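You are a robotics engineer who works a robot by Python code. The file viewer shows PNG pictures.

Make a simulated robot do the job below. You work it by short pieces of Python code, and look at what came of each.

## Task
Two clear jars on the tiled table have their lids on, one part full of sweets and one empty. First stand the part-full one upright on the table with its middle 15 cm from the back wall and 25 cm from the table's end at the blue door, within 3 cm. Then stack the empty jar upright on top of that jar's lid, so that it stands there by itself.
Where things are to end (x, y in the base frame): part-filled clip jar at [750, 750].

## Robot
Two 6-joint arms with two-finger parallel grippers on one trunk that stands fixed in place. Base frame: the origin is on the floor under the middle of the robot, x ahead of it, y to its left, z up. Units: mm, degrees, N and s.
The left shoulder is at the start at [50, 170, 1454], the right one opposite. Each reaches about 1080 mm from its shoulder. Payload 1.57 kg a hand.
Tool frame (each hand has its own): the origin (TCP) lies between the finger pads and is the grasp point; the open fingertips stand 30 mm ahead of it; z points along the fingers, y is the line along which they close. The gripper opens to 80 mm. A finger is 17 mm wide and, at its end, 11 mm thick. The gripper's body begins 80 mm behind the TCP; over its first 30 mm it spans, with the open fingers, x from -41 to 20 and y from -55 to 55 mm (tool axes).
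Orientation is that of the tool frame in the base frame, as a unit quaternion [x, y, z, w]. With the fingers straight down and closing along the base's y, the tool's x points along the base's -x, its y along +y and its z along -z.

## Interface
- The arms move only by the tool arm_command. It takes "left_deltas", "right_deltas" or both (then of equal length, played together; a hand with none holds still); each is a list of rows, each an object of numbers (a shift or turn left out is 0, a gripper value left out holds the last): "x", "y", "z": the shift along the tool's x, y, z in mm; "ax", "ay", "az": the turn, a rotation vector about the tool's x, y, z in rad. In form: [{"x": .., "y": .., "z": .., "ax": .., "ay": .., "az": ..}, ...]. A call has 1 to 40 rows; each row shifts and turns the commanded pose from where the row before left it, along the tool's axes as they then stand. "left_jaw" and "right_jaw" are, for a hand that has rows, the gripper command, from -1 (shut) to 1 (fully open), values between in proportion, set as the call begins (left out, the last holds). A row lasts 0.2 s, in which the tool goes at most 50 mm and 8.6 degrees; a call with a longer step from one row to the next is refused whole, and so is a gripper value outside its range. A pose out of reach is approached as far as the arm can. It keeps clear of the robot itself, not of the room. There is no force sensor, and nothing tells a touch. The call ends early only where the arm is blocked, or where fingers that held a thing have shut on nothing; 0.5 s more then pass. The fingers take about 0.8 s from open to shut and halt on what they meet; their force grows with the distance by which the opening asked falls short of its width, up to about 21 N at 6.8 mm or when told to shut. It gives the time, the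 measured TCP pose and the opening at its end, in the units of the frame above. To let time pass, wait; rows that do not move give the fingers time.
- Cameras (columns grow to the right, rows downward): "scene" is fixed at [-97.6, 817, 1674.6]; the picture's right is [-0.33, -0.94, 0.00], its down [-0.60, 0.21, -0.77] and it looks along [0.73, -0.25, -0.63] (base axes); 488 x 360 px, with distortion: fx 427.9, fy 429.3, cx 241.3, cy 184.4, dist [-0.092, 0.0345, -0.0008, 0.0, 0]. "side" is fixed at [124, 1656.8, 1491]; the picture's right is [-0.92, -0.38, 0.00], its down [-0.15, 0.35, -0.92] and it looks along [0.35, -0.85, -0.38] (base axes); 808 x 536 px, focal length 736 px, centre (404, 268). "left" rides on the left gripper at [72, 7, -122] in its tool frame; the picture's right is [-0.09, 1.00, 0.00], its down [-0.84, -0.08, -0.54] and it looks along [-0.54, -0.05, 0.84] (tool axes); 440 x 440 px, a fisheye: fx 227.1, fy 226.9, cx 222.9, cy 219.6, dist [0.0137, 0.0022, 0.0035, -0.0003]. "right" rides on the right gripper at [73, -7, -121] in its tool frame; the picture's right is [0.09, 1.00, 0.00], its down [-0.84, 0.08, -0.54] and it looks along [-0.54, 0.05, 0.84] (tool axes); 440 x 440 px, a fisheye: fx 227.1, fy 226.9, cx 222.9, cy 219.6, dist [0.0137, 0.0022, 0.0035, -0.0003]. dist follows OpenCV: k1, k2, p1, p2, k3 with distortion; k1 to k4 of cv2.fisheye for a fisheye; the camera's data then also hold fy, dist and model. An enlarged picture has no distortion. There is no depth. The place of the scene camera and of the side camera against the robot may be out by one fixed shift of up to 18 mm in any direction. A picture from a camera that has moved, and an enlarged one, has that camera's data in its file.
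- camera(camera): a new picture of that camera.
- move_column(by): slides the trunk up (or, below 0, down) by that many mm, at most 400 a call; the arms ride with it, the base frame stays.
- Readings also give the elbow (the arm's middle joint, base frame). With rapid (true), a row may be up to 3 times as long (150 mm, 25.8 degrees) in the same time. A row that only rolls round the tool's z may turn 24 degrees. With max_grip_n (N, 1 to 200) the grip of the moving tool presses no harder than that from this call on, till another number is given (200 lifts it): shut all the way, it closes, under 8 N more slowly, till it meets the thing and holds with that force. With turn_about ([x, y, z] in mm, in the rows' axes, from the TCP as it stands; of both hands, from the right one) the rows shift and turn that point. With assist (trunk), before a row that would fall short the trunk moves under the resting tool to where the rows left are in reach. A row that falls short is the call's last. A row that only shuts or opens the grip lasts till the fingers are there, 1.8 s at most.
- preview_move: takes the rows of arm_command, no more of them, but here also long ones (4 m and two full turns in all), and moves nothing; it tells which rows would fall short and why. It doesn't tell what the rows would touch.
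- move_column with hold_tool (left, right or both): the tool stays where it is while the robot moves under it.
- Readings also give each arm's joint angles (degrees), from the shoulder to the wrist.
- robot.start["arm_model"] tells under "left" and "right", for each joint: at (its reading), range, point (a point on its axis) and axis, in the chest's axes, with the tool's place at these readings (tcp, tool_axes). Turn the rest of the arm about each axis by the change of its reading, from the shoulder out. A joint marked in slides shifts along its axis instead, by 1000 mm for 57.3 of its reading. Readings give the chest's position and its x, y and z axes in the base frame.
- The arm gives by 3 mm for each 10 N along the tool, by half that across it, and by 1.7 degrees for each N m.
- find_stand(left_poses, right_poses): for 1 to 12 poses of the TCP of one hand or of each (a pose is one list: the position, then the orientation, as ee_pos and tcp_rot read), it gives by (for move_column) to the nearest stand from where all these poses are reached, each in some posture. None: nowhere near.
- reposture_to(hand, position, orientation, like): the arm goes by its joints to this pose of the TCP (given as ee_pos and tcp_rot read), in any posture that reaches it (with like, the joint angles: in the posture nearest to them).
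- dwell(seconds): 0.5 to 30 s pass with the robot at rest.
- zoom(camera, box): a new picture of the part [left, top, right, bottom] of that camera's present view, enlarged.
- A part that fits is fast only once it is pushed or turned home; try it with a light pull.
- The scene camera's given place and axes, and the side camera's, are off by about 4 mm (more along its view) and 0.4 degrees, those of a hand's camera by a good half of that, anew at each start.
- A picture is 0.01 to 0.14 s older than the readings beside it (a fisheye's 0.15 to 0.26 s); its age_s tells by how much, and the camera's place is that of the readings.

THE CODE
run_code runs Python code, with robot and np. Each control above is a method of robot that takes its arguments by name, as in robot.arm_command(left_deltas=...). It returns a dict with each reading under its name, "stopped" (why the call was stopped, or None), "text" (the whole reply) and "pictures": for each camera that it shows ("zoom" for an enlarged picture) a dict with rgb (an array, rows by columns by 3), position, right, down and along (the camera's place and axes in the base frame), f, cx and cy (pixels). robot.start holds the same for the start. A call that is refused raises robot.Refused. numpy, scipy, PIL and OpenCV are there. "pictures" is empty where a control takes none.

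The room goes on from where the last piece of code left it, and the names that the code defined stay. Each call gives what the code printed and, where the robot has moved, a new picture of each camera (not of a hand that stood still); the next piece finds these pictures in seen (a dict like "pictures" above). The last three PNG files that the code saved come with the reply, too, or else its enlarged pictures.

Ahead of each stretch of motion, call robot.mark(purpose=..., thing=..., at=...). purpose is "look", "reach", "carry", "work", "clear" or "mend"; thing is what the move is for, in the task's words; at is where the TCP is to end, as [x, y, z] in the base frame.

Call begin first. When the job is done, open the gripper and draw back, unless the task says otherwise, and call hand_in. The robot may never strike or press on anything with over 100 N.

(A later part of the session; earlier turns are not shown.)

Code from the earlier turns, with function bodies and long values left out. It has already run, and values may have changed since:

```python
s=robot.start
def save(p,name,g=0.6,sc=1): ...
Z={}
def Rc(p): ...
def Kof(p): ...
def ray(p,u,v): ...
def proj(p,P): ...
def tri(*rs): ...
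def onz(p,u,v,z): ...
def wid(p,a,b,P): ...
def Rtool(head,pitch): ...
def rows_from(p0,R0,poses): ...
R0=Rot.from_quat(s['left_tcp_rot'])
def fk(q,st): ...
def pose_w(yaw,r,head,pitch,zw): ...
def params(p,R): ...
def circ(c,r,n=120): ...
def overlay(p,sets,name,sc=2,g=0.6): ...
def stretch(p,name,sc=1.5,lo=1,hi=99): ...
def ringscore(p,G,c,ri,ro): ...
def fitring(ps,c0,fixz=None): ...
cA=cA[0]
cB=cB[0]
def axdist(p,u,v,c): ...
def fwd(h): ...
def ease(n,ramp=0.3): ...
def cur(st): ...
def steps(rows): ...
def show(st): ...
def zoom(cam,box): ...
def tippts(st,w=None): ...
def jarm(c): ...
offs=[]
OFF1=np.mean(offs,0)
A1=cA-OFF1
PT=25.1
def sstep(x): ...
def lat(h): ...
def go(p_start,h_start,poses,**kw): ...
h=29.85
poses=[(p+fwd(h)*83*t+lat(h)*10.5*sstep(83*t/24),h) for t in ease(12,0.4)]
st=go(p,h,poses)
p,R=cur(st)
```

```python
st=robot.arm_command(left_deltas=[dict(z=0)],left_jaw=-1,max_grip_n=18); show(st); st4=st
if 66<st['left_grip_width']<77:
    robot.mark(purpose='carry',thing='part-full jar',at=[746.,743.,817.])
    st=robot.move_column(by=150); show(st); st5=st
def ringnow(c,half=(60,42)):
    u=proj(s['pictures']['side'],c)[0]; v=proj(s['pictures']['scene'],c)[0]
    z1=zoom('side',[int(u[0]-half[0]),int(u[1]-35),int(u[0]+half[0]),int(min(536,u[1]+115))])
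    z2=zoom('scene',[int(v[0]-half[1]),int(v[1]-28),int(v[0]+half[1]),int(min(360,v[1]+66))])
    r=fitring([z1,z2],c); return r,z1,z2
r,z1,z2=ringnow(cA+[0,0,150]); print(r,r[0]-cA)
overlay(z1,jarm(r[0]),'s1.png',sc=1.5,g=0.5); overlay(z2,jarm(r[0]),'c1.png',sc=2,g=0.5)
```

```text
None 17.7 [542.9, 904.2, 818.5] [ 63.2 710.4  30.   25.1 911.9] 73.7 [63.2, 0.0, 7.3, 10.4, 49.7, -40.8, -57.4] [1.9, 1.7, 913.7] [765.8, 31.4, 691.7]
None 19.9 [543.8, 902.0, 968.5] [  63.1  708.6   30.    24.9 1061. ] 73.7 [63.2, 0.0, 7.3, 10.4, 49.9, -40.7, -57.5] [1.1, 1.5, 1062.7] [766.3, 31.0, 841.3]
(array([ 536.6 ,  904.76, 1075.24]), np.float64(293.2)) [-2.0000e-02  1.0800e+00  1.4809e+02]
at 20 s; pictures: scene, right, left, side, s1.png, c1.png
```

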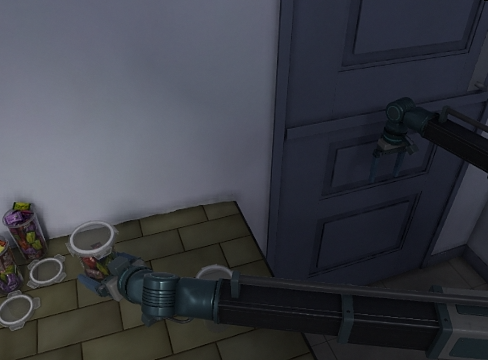

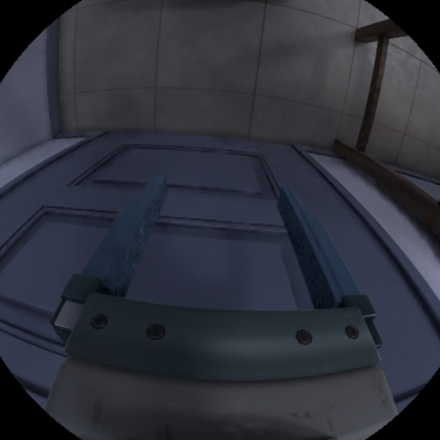

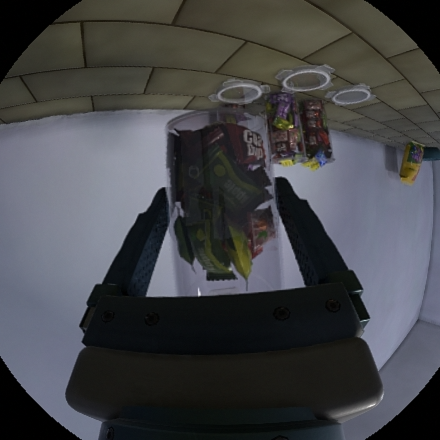

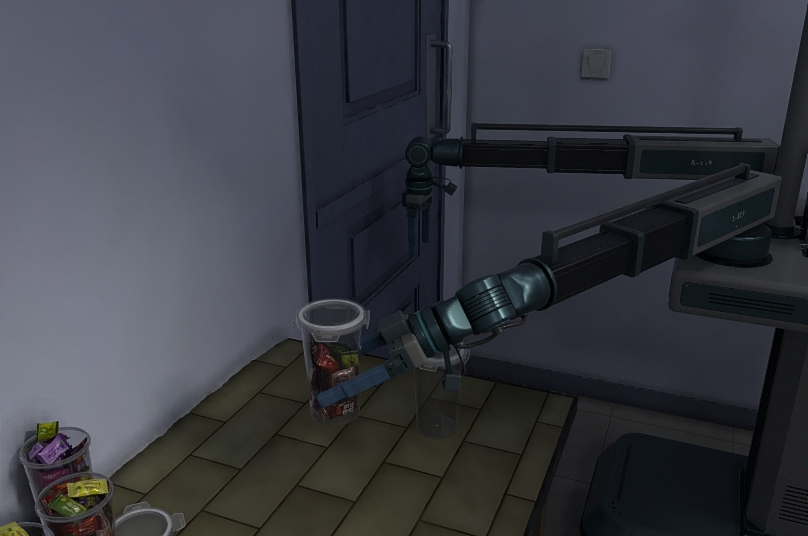

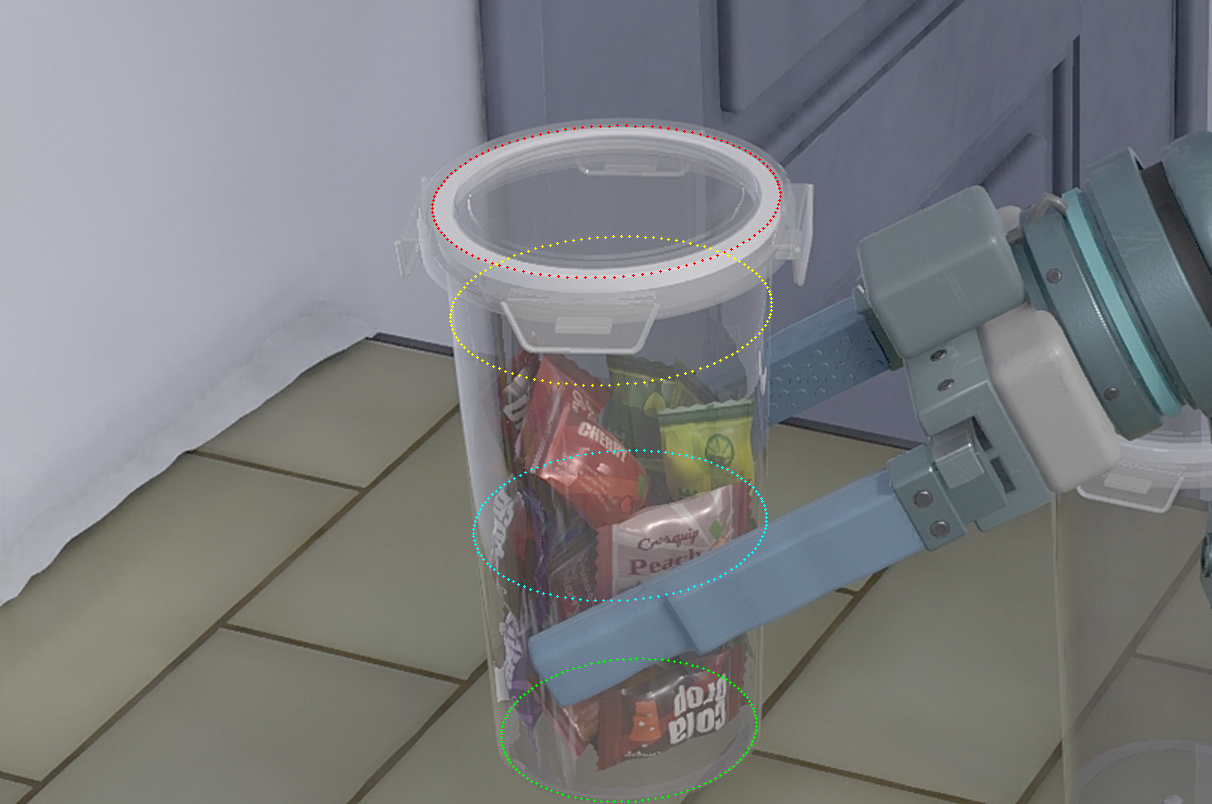

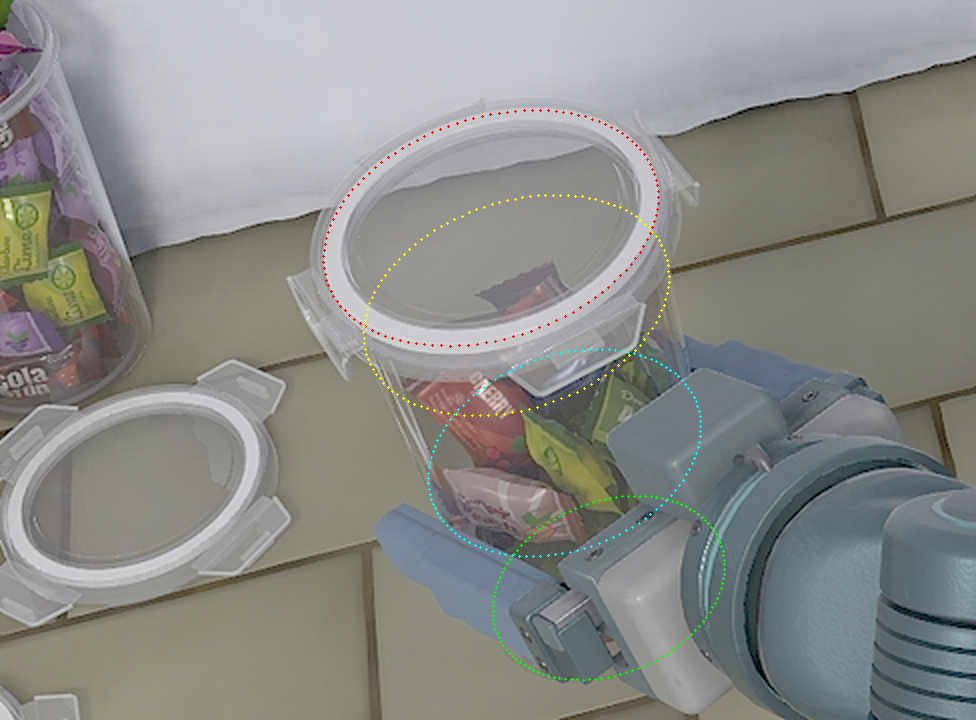

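```python
pc=np.array([542.6,903.3,968.0]); h0=29.9; h1=58.
J0=pc+7*fwd(h0); J1=np.array([750,750,pc[2]])
poses=[]
for t in ease(14,0.4):
    hh=h0+(h1-h0)*t; poses.append((J0+(J1-J0)*t-7*fwd(hh),hh))
robot.mark(purpose='carry',thing='part-full jar',at=[746.,744.,818.])
st=go(pc,h0,poses); st6=st
r,z1,z2=ringnow(np.array([750,750,1059.5])+OFF1+[0,2,0]); print(r)
overlay(z1,jarm(r[0]),'s1.png',sc=1.5,g=0.5); overlay(z2,jarm(r[0]),'c1.png',sc=2,g=0.5)
# table height near the pick-up place, from tile joints
print(tri(ray(Z['sideA'],160,201),ray(Z['sceneA'],101,92)),tri(ray(Z['sideA'],238,397),ray(Z['sceneA'],101,92)),tri(ray(Z['sideA'],661,175),ray(Z['sceneB'],28/2,284/2)),tri(ray(Z['sideA'],572,308),ray(Z['sceneB'],90/2,538/2)))
```

```text
(np.float64(30.680414442101235), np.float64(3.3338983050847597)) every row is in reach
None 23.0 [747.0, 744.4, 967.8] [  34.4  716.2   58.    24.8 1060.1] 73.7 [34.4, 0.0, 7.5, 10.5, -40.8, -33.6, 46.3] [1.4, 1.1, 1062.7] [766.3, 30.7, 841.0]
(array([ 735.38,  751.  , 1074.89]), np.float64(99.0))
(array([586.7, 972.1, 916.9]), [np.float64(3.0), np.float64(3.0)]) (array([578.5, 980.2, 875.6]), [np.float64(31.0), np.float64(31.0)]) (array([492.4, 808.6, 879.2]), [np.float64(31.3), np.float64(31.3)]) (array([512.1, 801.3, 777.2]), [np.float64(0.5), np.float64(0.5)])
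at 23 s; pictures: scene, left, side, s1.png, c1.png
```

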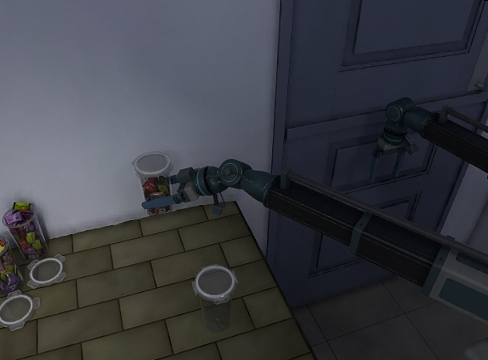

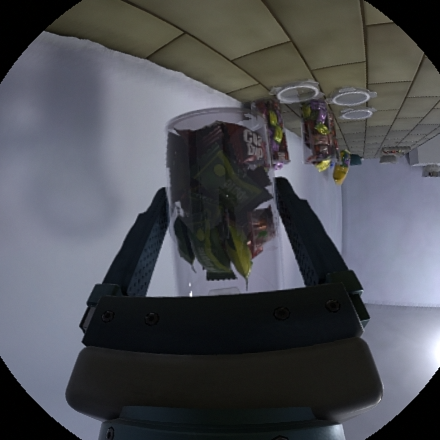

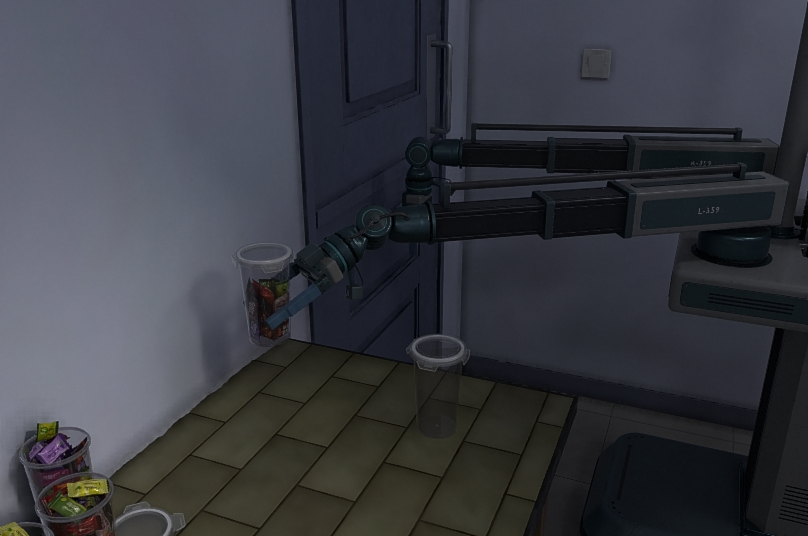

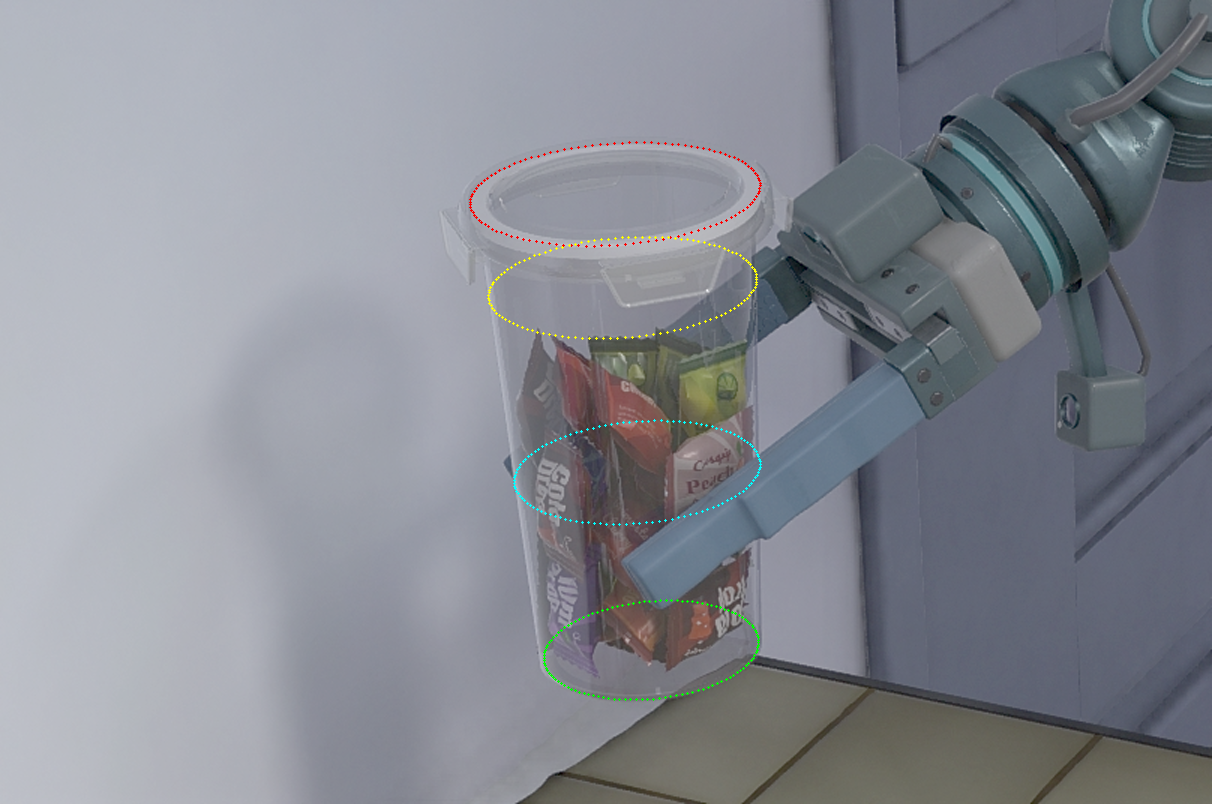

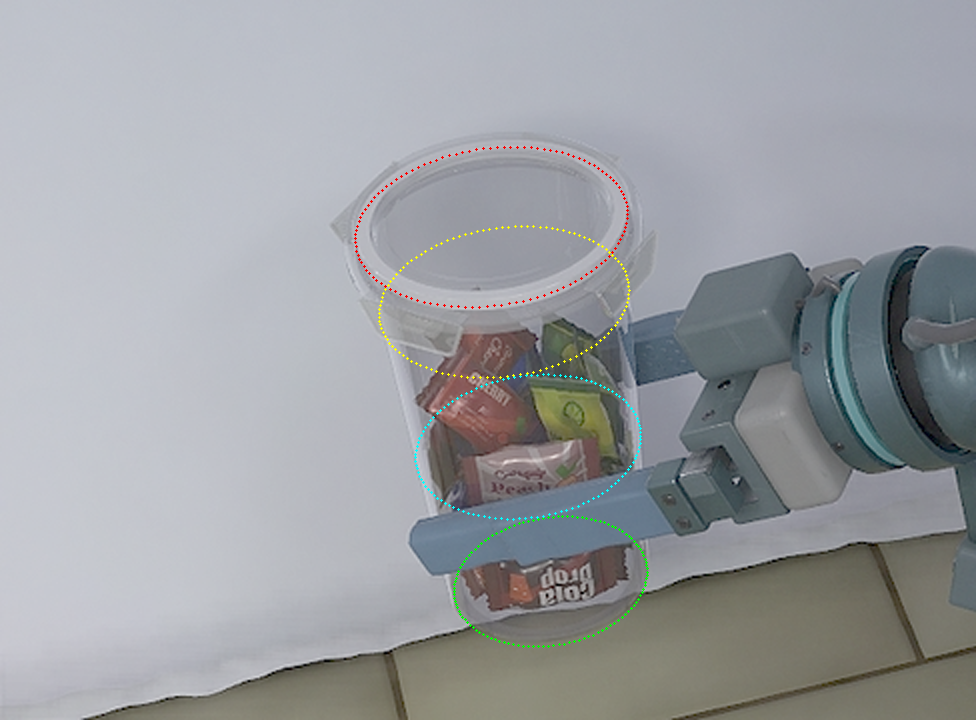

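```python
st=robot.move_column(by=-149.5); show(st); st7=st
r,z1,z2=ringnow(np.array([735.4,751,928])); print(r); cA2=r[0]
overlay(z1,jarm(r[0])[:2],'s1.png',sc=1.5,g=0.5); overlay(z2,jarm(r[0])[:2],'c1.png',sc=2,g=0.5)
save(zoom('left',[125,95,325,295]),'l1.png',sc=2.2,g=0.5)
```

```text
None 25.2 [748.3, 744.2, 820.4] [ 34.4 717.3  57.9  24.9 913.2] 73.7 [34.4, 0.0, 7.6, 10.5, -40.7, -33.7, 46.2] [1.4, 0.8, 913.5] [767.0, 31.6, 691.6]
(array([735.75, 750.96, 927.53]), np.float64(162.0))
at 25 s; pictures: scene, right, left, side, s1.png, c1.png, l1.png
```

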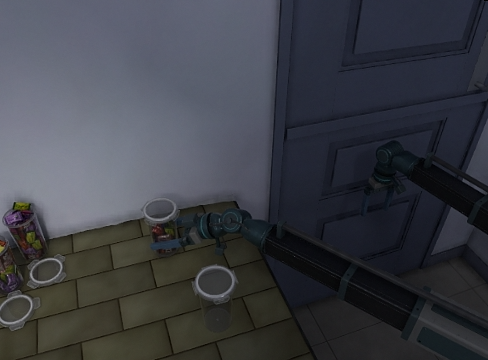

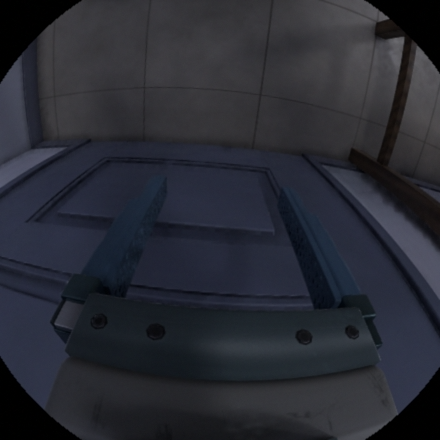

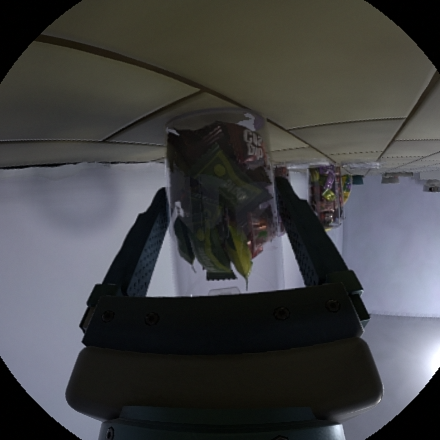

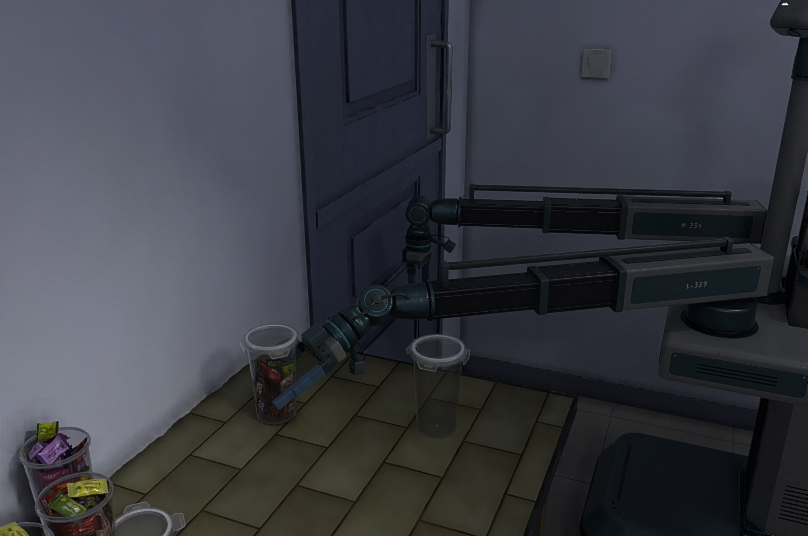

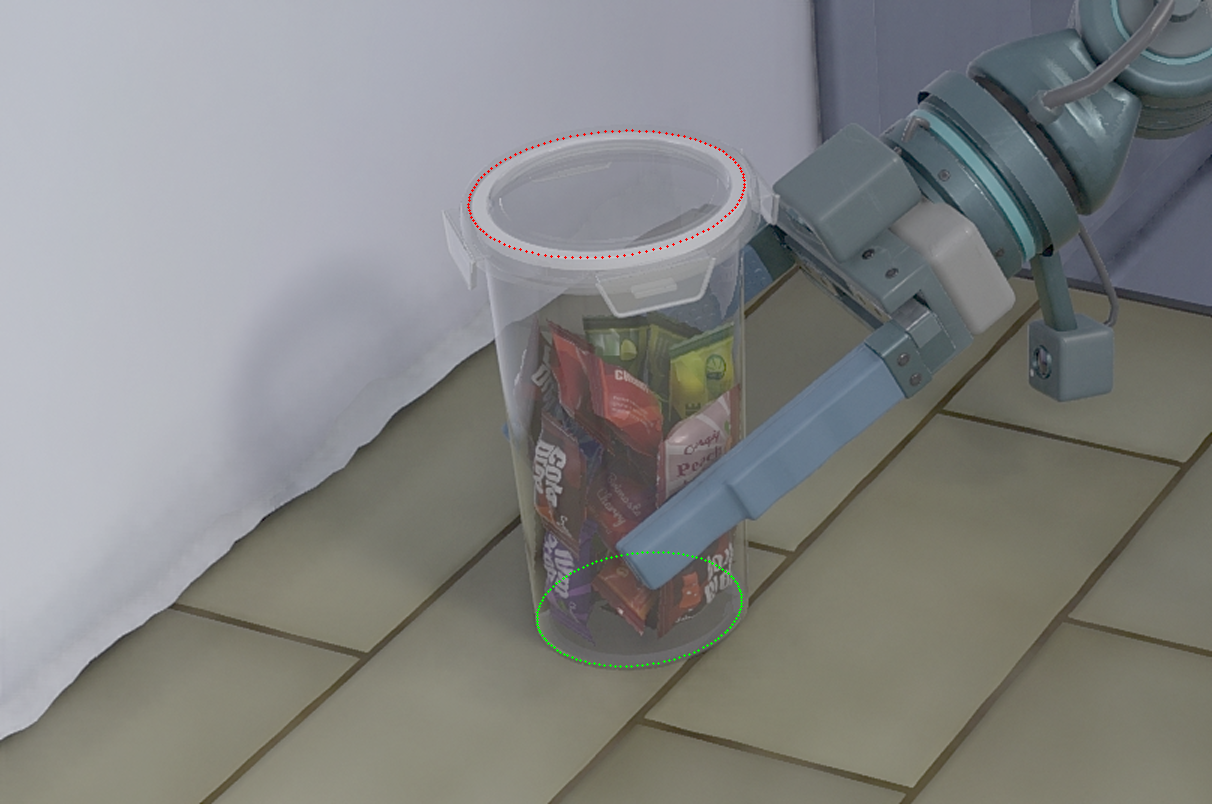

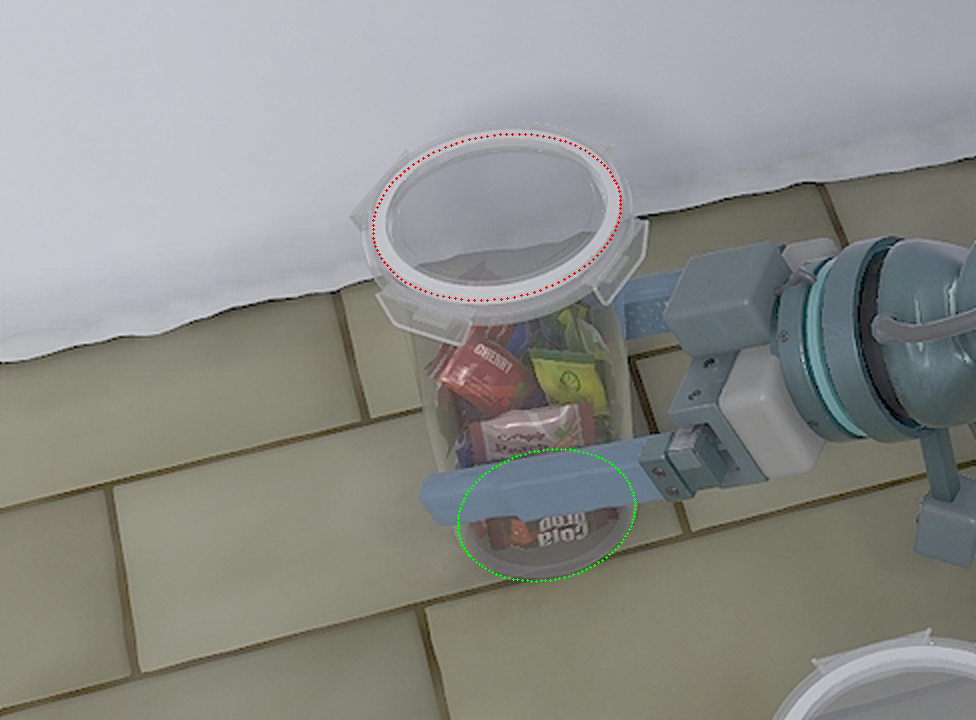

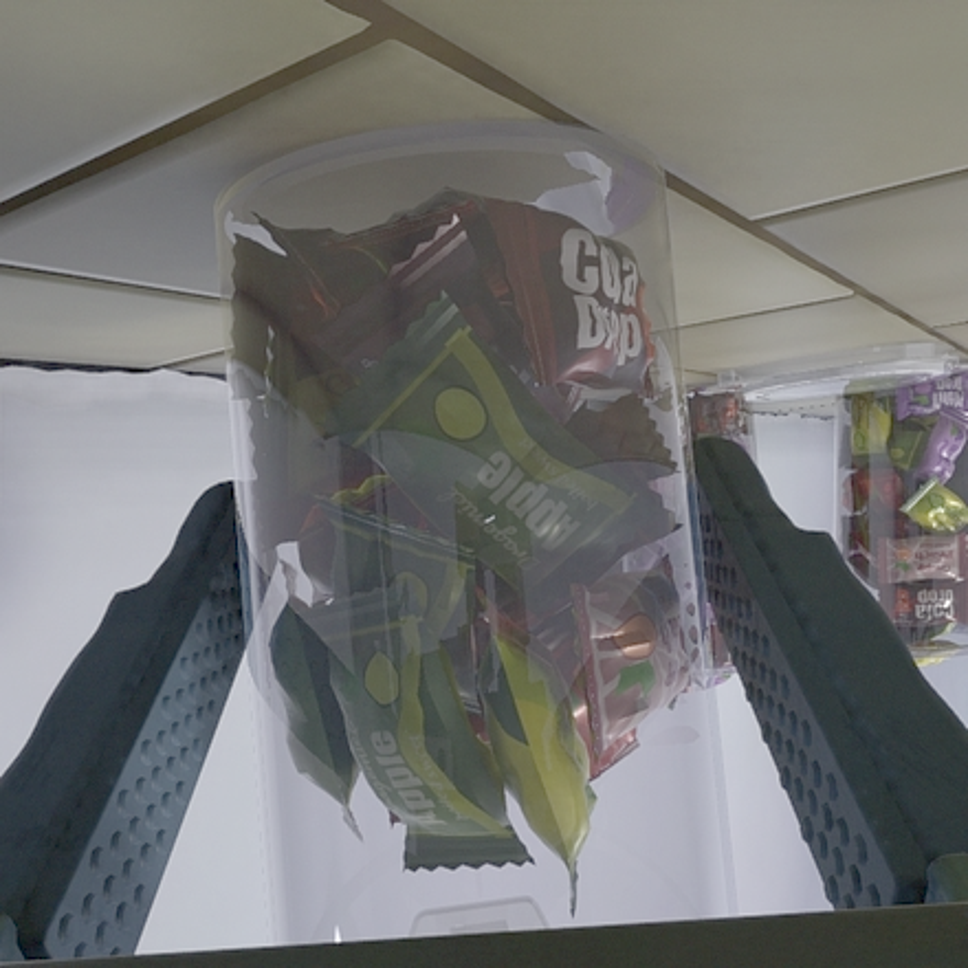

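```python
B1=np.array([481.5,683,0.]); A2=np.array([751.,750.,0])
pc=np.array([747.2,744.2,819.]); h0=58.; hB=80.
preB=B1-90*fwd(hB); preB[2]=pc[2]
P0=pc-65*fwd(h0); P1=P0-110*fwd(h0); P3=preB; P2=P3+np.array([60,-55,0])
u=np.linspace(0,1,200)[:,None]
curve=(1-u)**3*P0+3*u*(1-u)**2*P1+3*u*u*(1-u)*P2+u**3*P3
path=np.vstack([pc,curve]); hs=np.r_[h0,h0+(hB-h0)*sstep(u[:,0]/0.85)]
sl=np.r_[0,np.cumsum(np.linalg.norm(np.diff(path,axis=0),axis=1))]
def at(d): return np.array([np.interp(d,sl,path[:,i]) for i in range(3)]),float(np.interp(d,sl,hs))
def clear(q,h,C):
    R=Rtool(h,PT)
    f=np.array([[x,y,z] for x in(-8.5,8.5) for y in(-55,-40,40,55) for z in range(-80,31,10)]); 
    bd=np.array([[x,y,z] for x in(-41,20) for y in(-55,0,55) for z in range(-260,-79,20)])
    d=lambda P:np.linalg.norm((q+R.apply(P))[:,:2]-C[:2],axis=1).min()
    return d(f)-38,d(bd)-53
ds=np.linspace(0,sl[-1],100)
print(sl[-1],np.min([clear(*at(d),B1) for d in ds],0),min(params(at(d)[0],Rtool(at(d)[1],PT))[1] for d in ds))
poses=[at(sl[-1]*t) for t in ease(20,0.4)]
rows=rows_from(pc,Rtool(h0,PT),[(q,Rtool(h,PT)) for q,h in poses])
pv=robot.preview_move(left_deltas=rows)['text']; print(pv)
if 'every row' in pv and np.min([clear(*at(d),B1) for d in ds])>15:
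    robot.mark(purpose='clear',thing='part-full jar',at=[float(v) for v in P0])
    st=robot.arm_command(left_deltas=[dict(z=0)],left_jaw=1); show(st)
    r,z1,z2=ringnow(cA2); print(r)
    if st['left_grip_width']>79 and np.linalg.norm(r[0]-cA2)<2.5:
        robot.mark(purpose='reach',thing='empty jar',at=[float(v) for v in preB])
        st=go(pc,h0,poses); st8=st
        r,z1,z2=ringnow(cA2); print(r); cA2=r[0]; zA=(z1,z2)
        OFF2=np.array([-12,-2,16.]); B1=cB-OFF2
        Z['s3']=zoom('side',[385,325,505,445]); Z['c3']=zoom('scene',[185,258,285,353]); Z['l3']=zoom('left',[125,110,325,310])
        overlay(Z['s3'],[tippts(st)+OFF2],'s1.png',sc=1.5,g=0.5); overlay(Z['c3'],[tippts(st)+OFF2],'c1.png',sc=2.5,g=0.5)
        overlay(Z['l3'],jarm(B1)+[tippts(st)],'l1.png',sc=2.2,g=0.7)
```

```text
358.93451977133896 [30.80953584 75.52972721] 444.07762232664294
every row is in reach
None 26.0 [748.8, 744.1, 820.7] [ 34.3 717.7  58.   24.9 913.3] 80.2 [34.4, 0.0, 7.6, 10.5, -40.8, -33.7, 46.2] [1.3, 0.7, 913.5] [767.0, 31.5, 691.7]
(array([736.35, 751.4 , 927.25]), np.float64(160.2))
(np.float64(29.896465303830585), np.float64(3.70193488961747)) every row is in reach
None 30.5 [466.8, 593.8, 819.7] [ 30.8 444.4  80.   25.2 913.3] 80.2 [30.8, 0.0, 0.1, 2.4, -58.1, -53.6, 70.1] [1.0, 0.4, 913.5] [766.8, 32.1, 691.9]
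(array([736.32, 751.35, 927.24]), np.float64(158.4))
at 30 s; pictures: scene, left, side, s1.png, c1.png, l1.png
```

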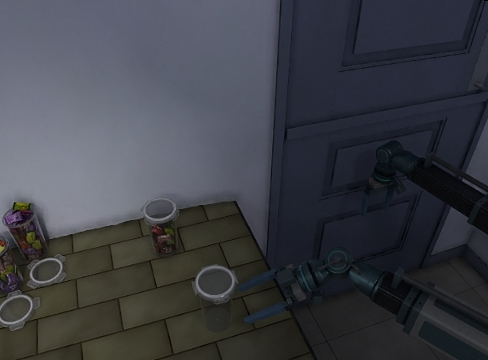

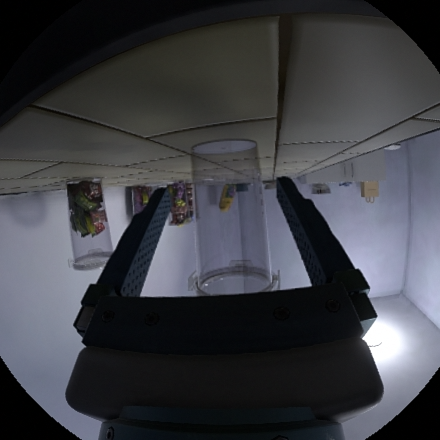

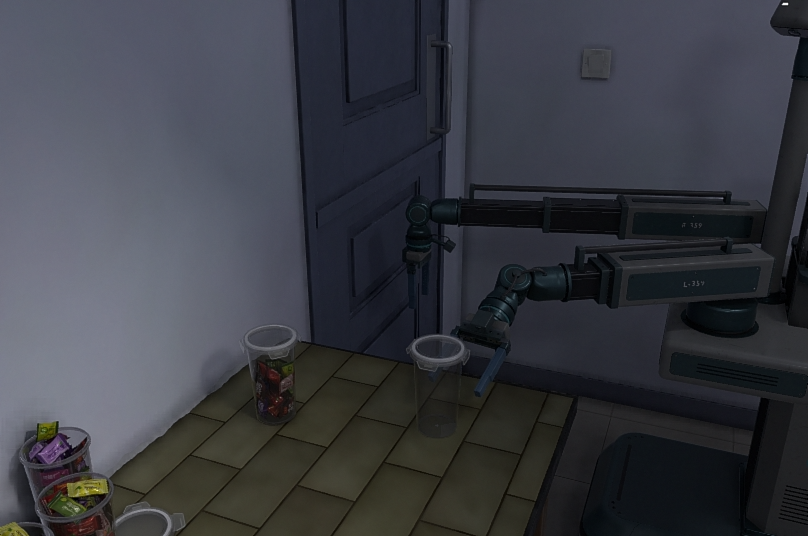

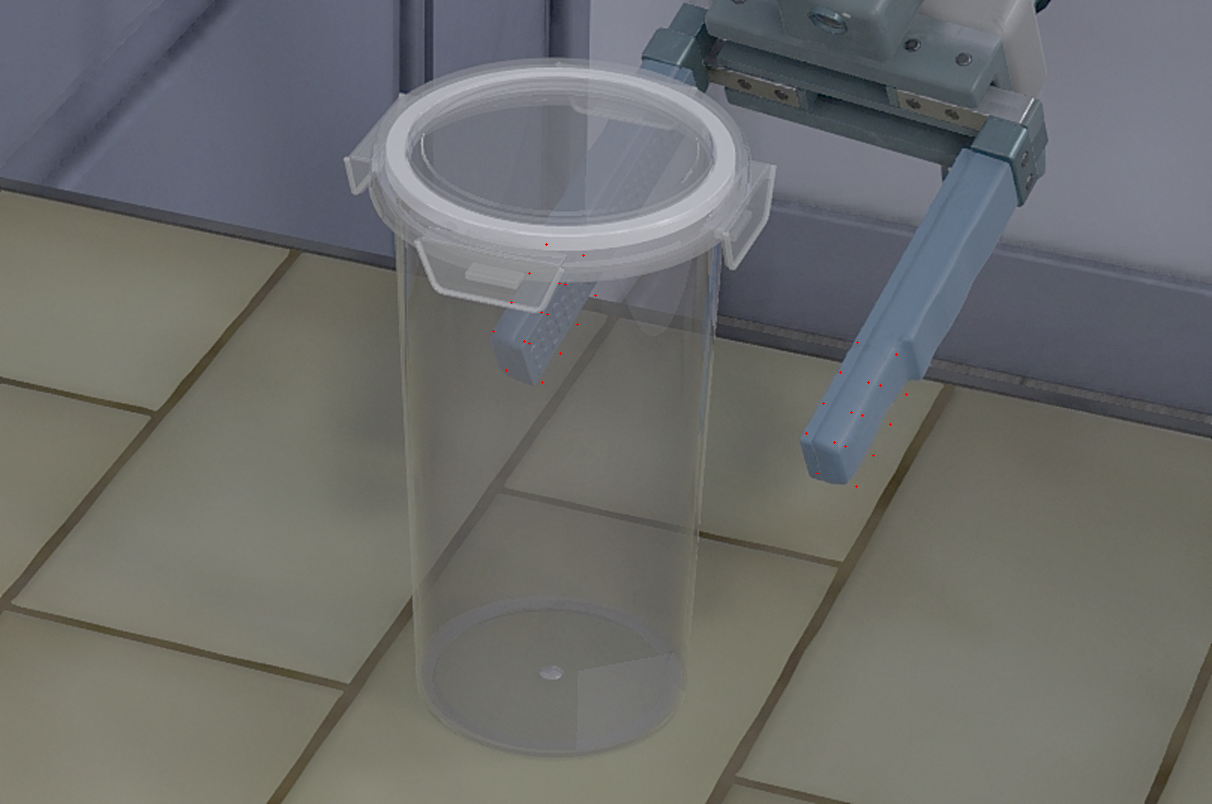

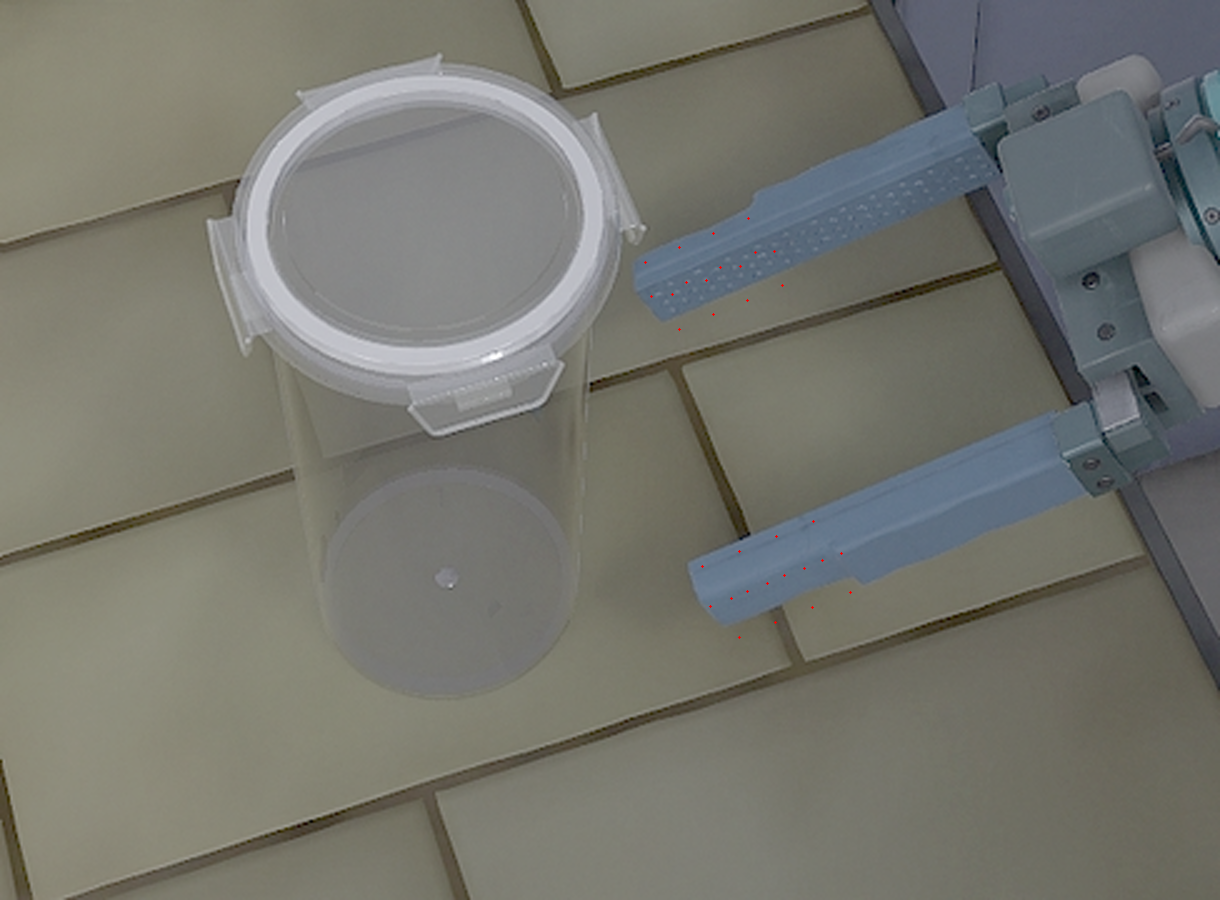

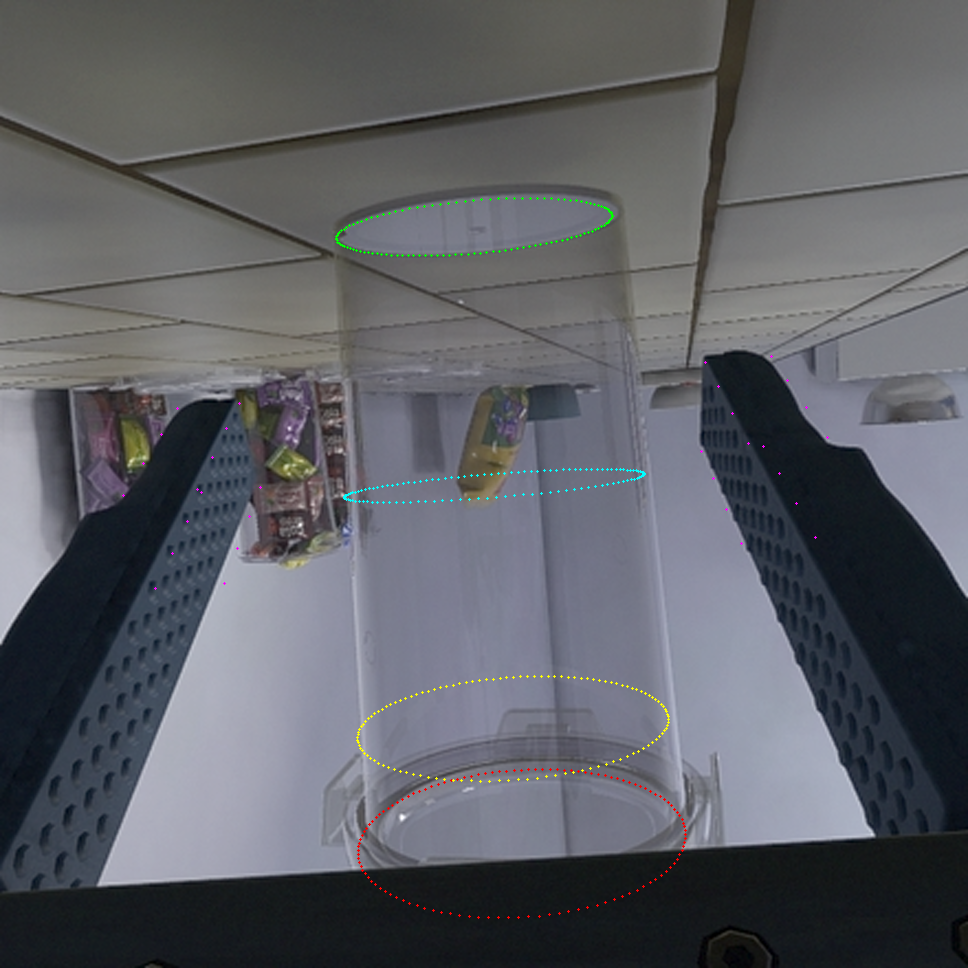

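```python
p,R=cur(st); offs=[]
for t,u,v in [((8.5,-40,30),(536,387),(664,322)),((-8.5,-40,30),(520,347),(638,292)),((-8.5,40,30),(800,435),(687,563))]:
    X,e=tri(ray(Z['s3'],u[0]/1.5,u[1]/1.5),ray(Z['c3'],v[0]/2.5,v[1]/2.5)); o=X-(p+R.apply(t)); offs.append(o); print(X,o.round(1),e)
OFF2=np.mean(offs,0); d=cB-OFF2-p; print(d@fwd(80),d@lat(80),d[2]-149.5, fitring([Z['s3'],Z['c3']],cB))
# hand camera, in tool axes
L0=s['pictures']['left']; Rct=R0.inv().as_matrix()@Rc(L0)
def toolcam(z):
    q=dict(z); Rt=Rtool(0,PT); M=Rt.as_matrix()@Rct
    q.update(position=Rt.apply([72,7,-122]),right=M[:,0],down=M[:,1],along=M[:,2]); return q
def jar_from_edges(z,a,b,r=36.4):
    q=toolcam(z); o,d1=ray(q,a[0]/2.2,a[1]/2.2); _,d2=ray(q,b[0]/2.2,b[1]/2.2)
    a1,a2=np.arctan2(d1[1],d1[0]),np.arctan2(d2[1],d2[0]); D=r/np.sin(abs(a2-a1)/2); m=(a1+a2)/2
    return o[:2]+D*np.array([np.cos(m),np.sin(m)])
print('gripped A',jar_from_edges(Z['l2'],(244,629),(705,590)))
print('B now',jar_from_edges(Z['l3'],(347,497),(650,473)))
```

```text
[499.8 611.4 816.5] [-10.6   1.4  17.1] [np.float64(1.1), np.float64(1.1)]
[501.4 618.1 831.2] [-10.2   0.9  16.4] [np.float64(0.4), np.float64(0.4)]
[421.4 632.7 832.2] [-11.4   1.7  17.8] [np.float64(0.3), np.float64(0.3)]
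86.71716290470255 1.7874652806711853 -59.30901648436759 (array([469.41, 680.84, 926.94]), np.float64(277.8))
gripped A [ 7.11719205 -0.33090827]
B now [88.25373628  2.15386287]
at 30 s; pictures: none, as the robot has not moved
```

```python
p,R=cur(st); h=80.
poses=[(p+fwd(h)*80*t+lat(h)*2.2*sstep(80*t/24),h) for t in ease(11,0.4)]
robot.mark(purpose='reach',thing='empty jar',at=[float(v) for v in poses[-1][0]])
st=go(p,h,poses); st9=st
r,z1,z2=ringnow(cB); print(r,r[0]-cB)
Z['l4']=zoom('left',[125,95,325,295])
overlay(toolcam(Z['l4']),jarm(np.array([7.5,0,91.])),'l1.png',sc=2.2,g=0.7)
save(z2,'c1.png',sc=2,g=0.5)
```

```text
(np.float64(12.05488538309988), np.float64(0.0)) every row is in reach
None 33.3 [478.4, 672.8, 819.4] [ 37.9 498.8  80.1  25.1 912.6] 80.2 [38.0, 0.0, 1.7, 3.9, -55.1, -47.6, 65.1] [1.0, 0.5, 913.5] [766.4, 31.0, 692.4]
(array([469.38, 680.77, 926.94]), np.float64(282.5)) [-0.02 -0.07 -0.02]
at 33 s; pictures: scene, left, side, l1.png, c1.png
```

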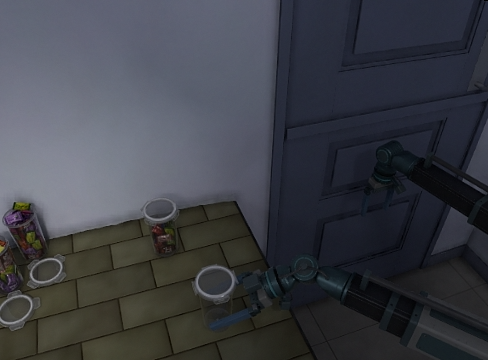

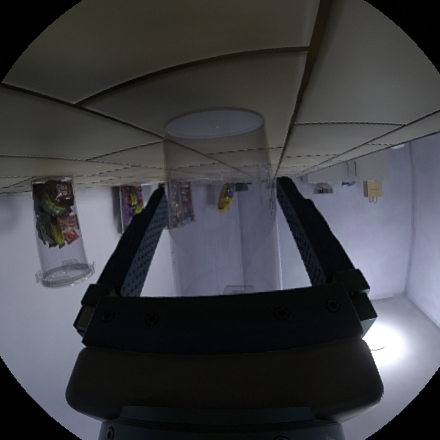

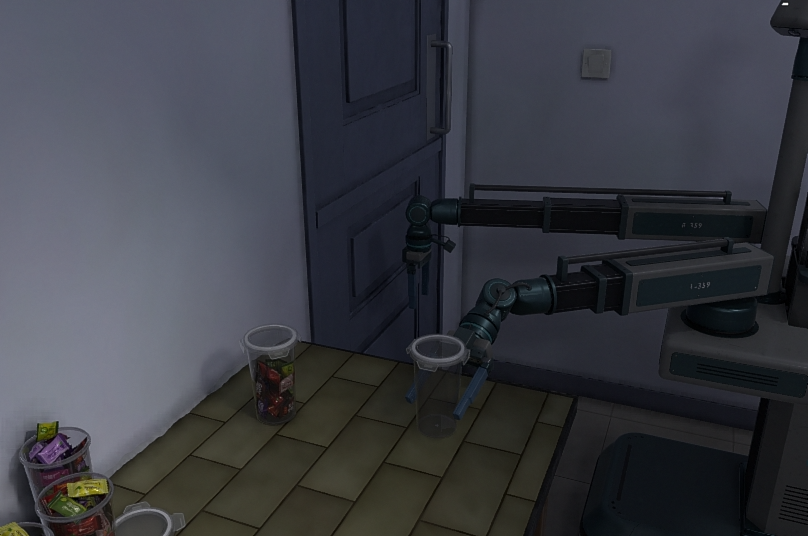

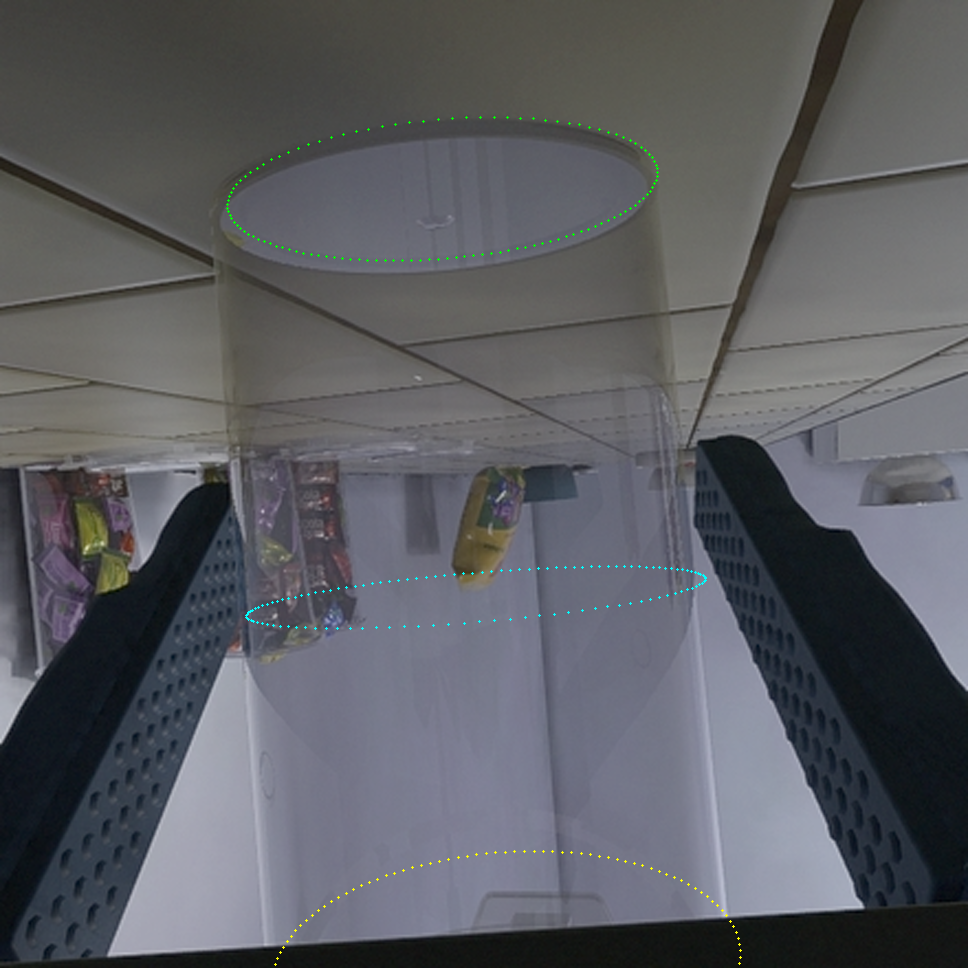

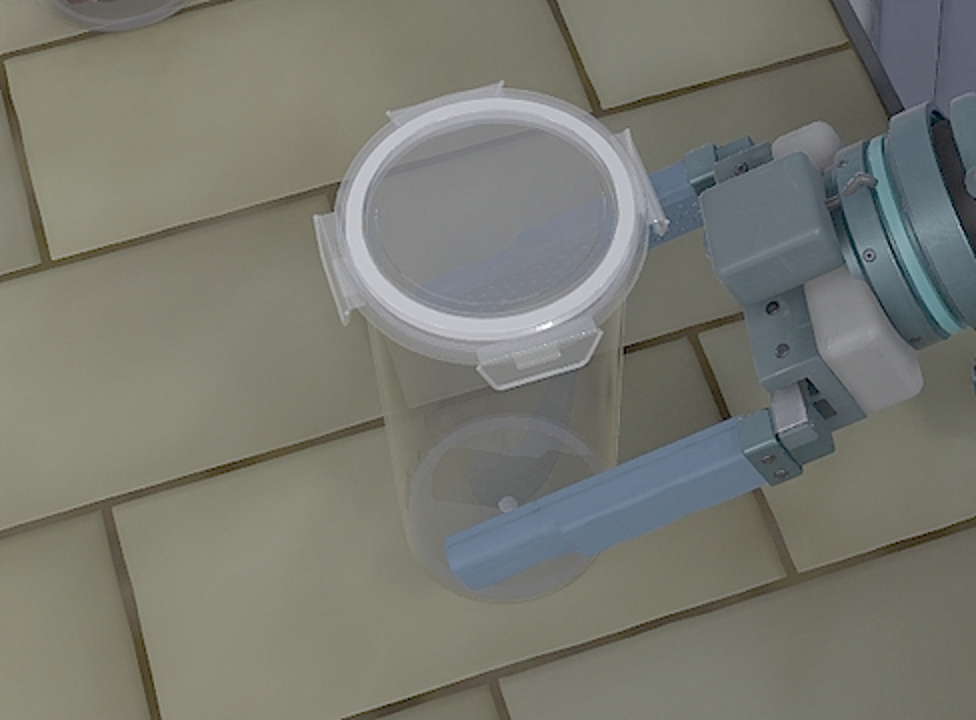

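```python
st=robot.arm_command(left_deltas=[dict(z=0)],left_jaw=-1,max_grip_n=18); show(st)
assert 68<st['left_grip_width']<77
robot.mark(purpose='carry',thing='empty jar',at=[748.,744.,969.])
st=robot.move_column(by=175); show(st)
r,z1,z2=ringnow(cB+[0,0,174]); print(r,r[0]-cB)
assert np.linalg.norm(r[0]-cB-[0,0,174])<4
pn=preB+80*fwd(80)+2.2*lat(80)
J0=pn+7.5*fwd(80); J1=np.array([747.8,744.6,pn[2]])+7.2*fwd(58)
poses=[]
for t in ease(15,0.4):
    hh=80+(58-80)*t; poses.append((J0+(J1-J0)*t-7.5*fwd(hh),hh))
st=go(pn,80,poses); st10=st
r,z1,z2=ringnow(cA2+[0,0,174]); print(r,r[0]-cA2); cBh=r[0]
Z['s5']=zoom('side',[225,300,315,362]); Z['c5']=zoom('scene',[125,180,195,232]); Z['l5']=zoom('left',[120,30,310,220])
stretch(Z['s5'],'s1.png'); stretch(Z['c5'],'c1.png',sc=2.5); stretch(Z['l5'],'l1.png',sc=2.2)
```

```text
None 34.3 [478.5, 672.4, 819.5] [ 37.8 498.3  80.1  24.9 912.1] 73.8 [37.9, 0.0, 1.7, 3.9, -55.1, -47.6, 65.1] [1.0, 0.5, 913.5] [766.4, 30.9, 692.4]
None 36.8 [479.4, 672.3, 993.0] [  37.7  499.2   80.    25.  1086.1] 73.8 [37.9, 0.0, 1.7, 3.9, -55.2, -47.7, 65.1] [0.9, 0.8, 1087.4] [766.9, 30.6, 867.4]
(array([ 469.95,  680.95, 1098.95]), np.float64(231.5)) [5.5000e-01 1.1000e-01 1.7199e+02]
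(np.float64(31.025954729292373), np.float64(2.444444444444463)) every row is in reach
None 40.2 [749.9, 743.4, 994.1] [  34.1  719.    58.3   25.  1087.2] 73.8 [34.3, 0.0, 8.1, 10.1, -41.2, -34.0, 46.6] [1.3, 1.0, 1087.5] [766.6, 30.8, 867.2]
(array([ 737.8 ,  752.11, 1098.55]), np.float64(93.0)) [  1.48   0.76 171.31]
at 40 s; pictures: scene, right, left, side, s1.png, c1.png, l1.png
```

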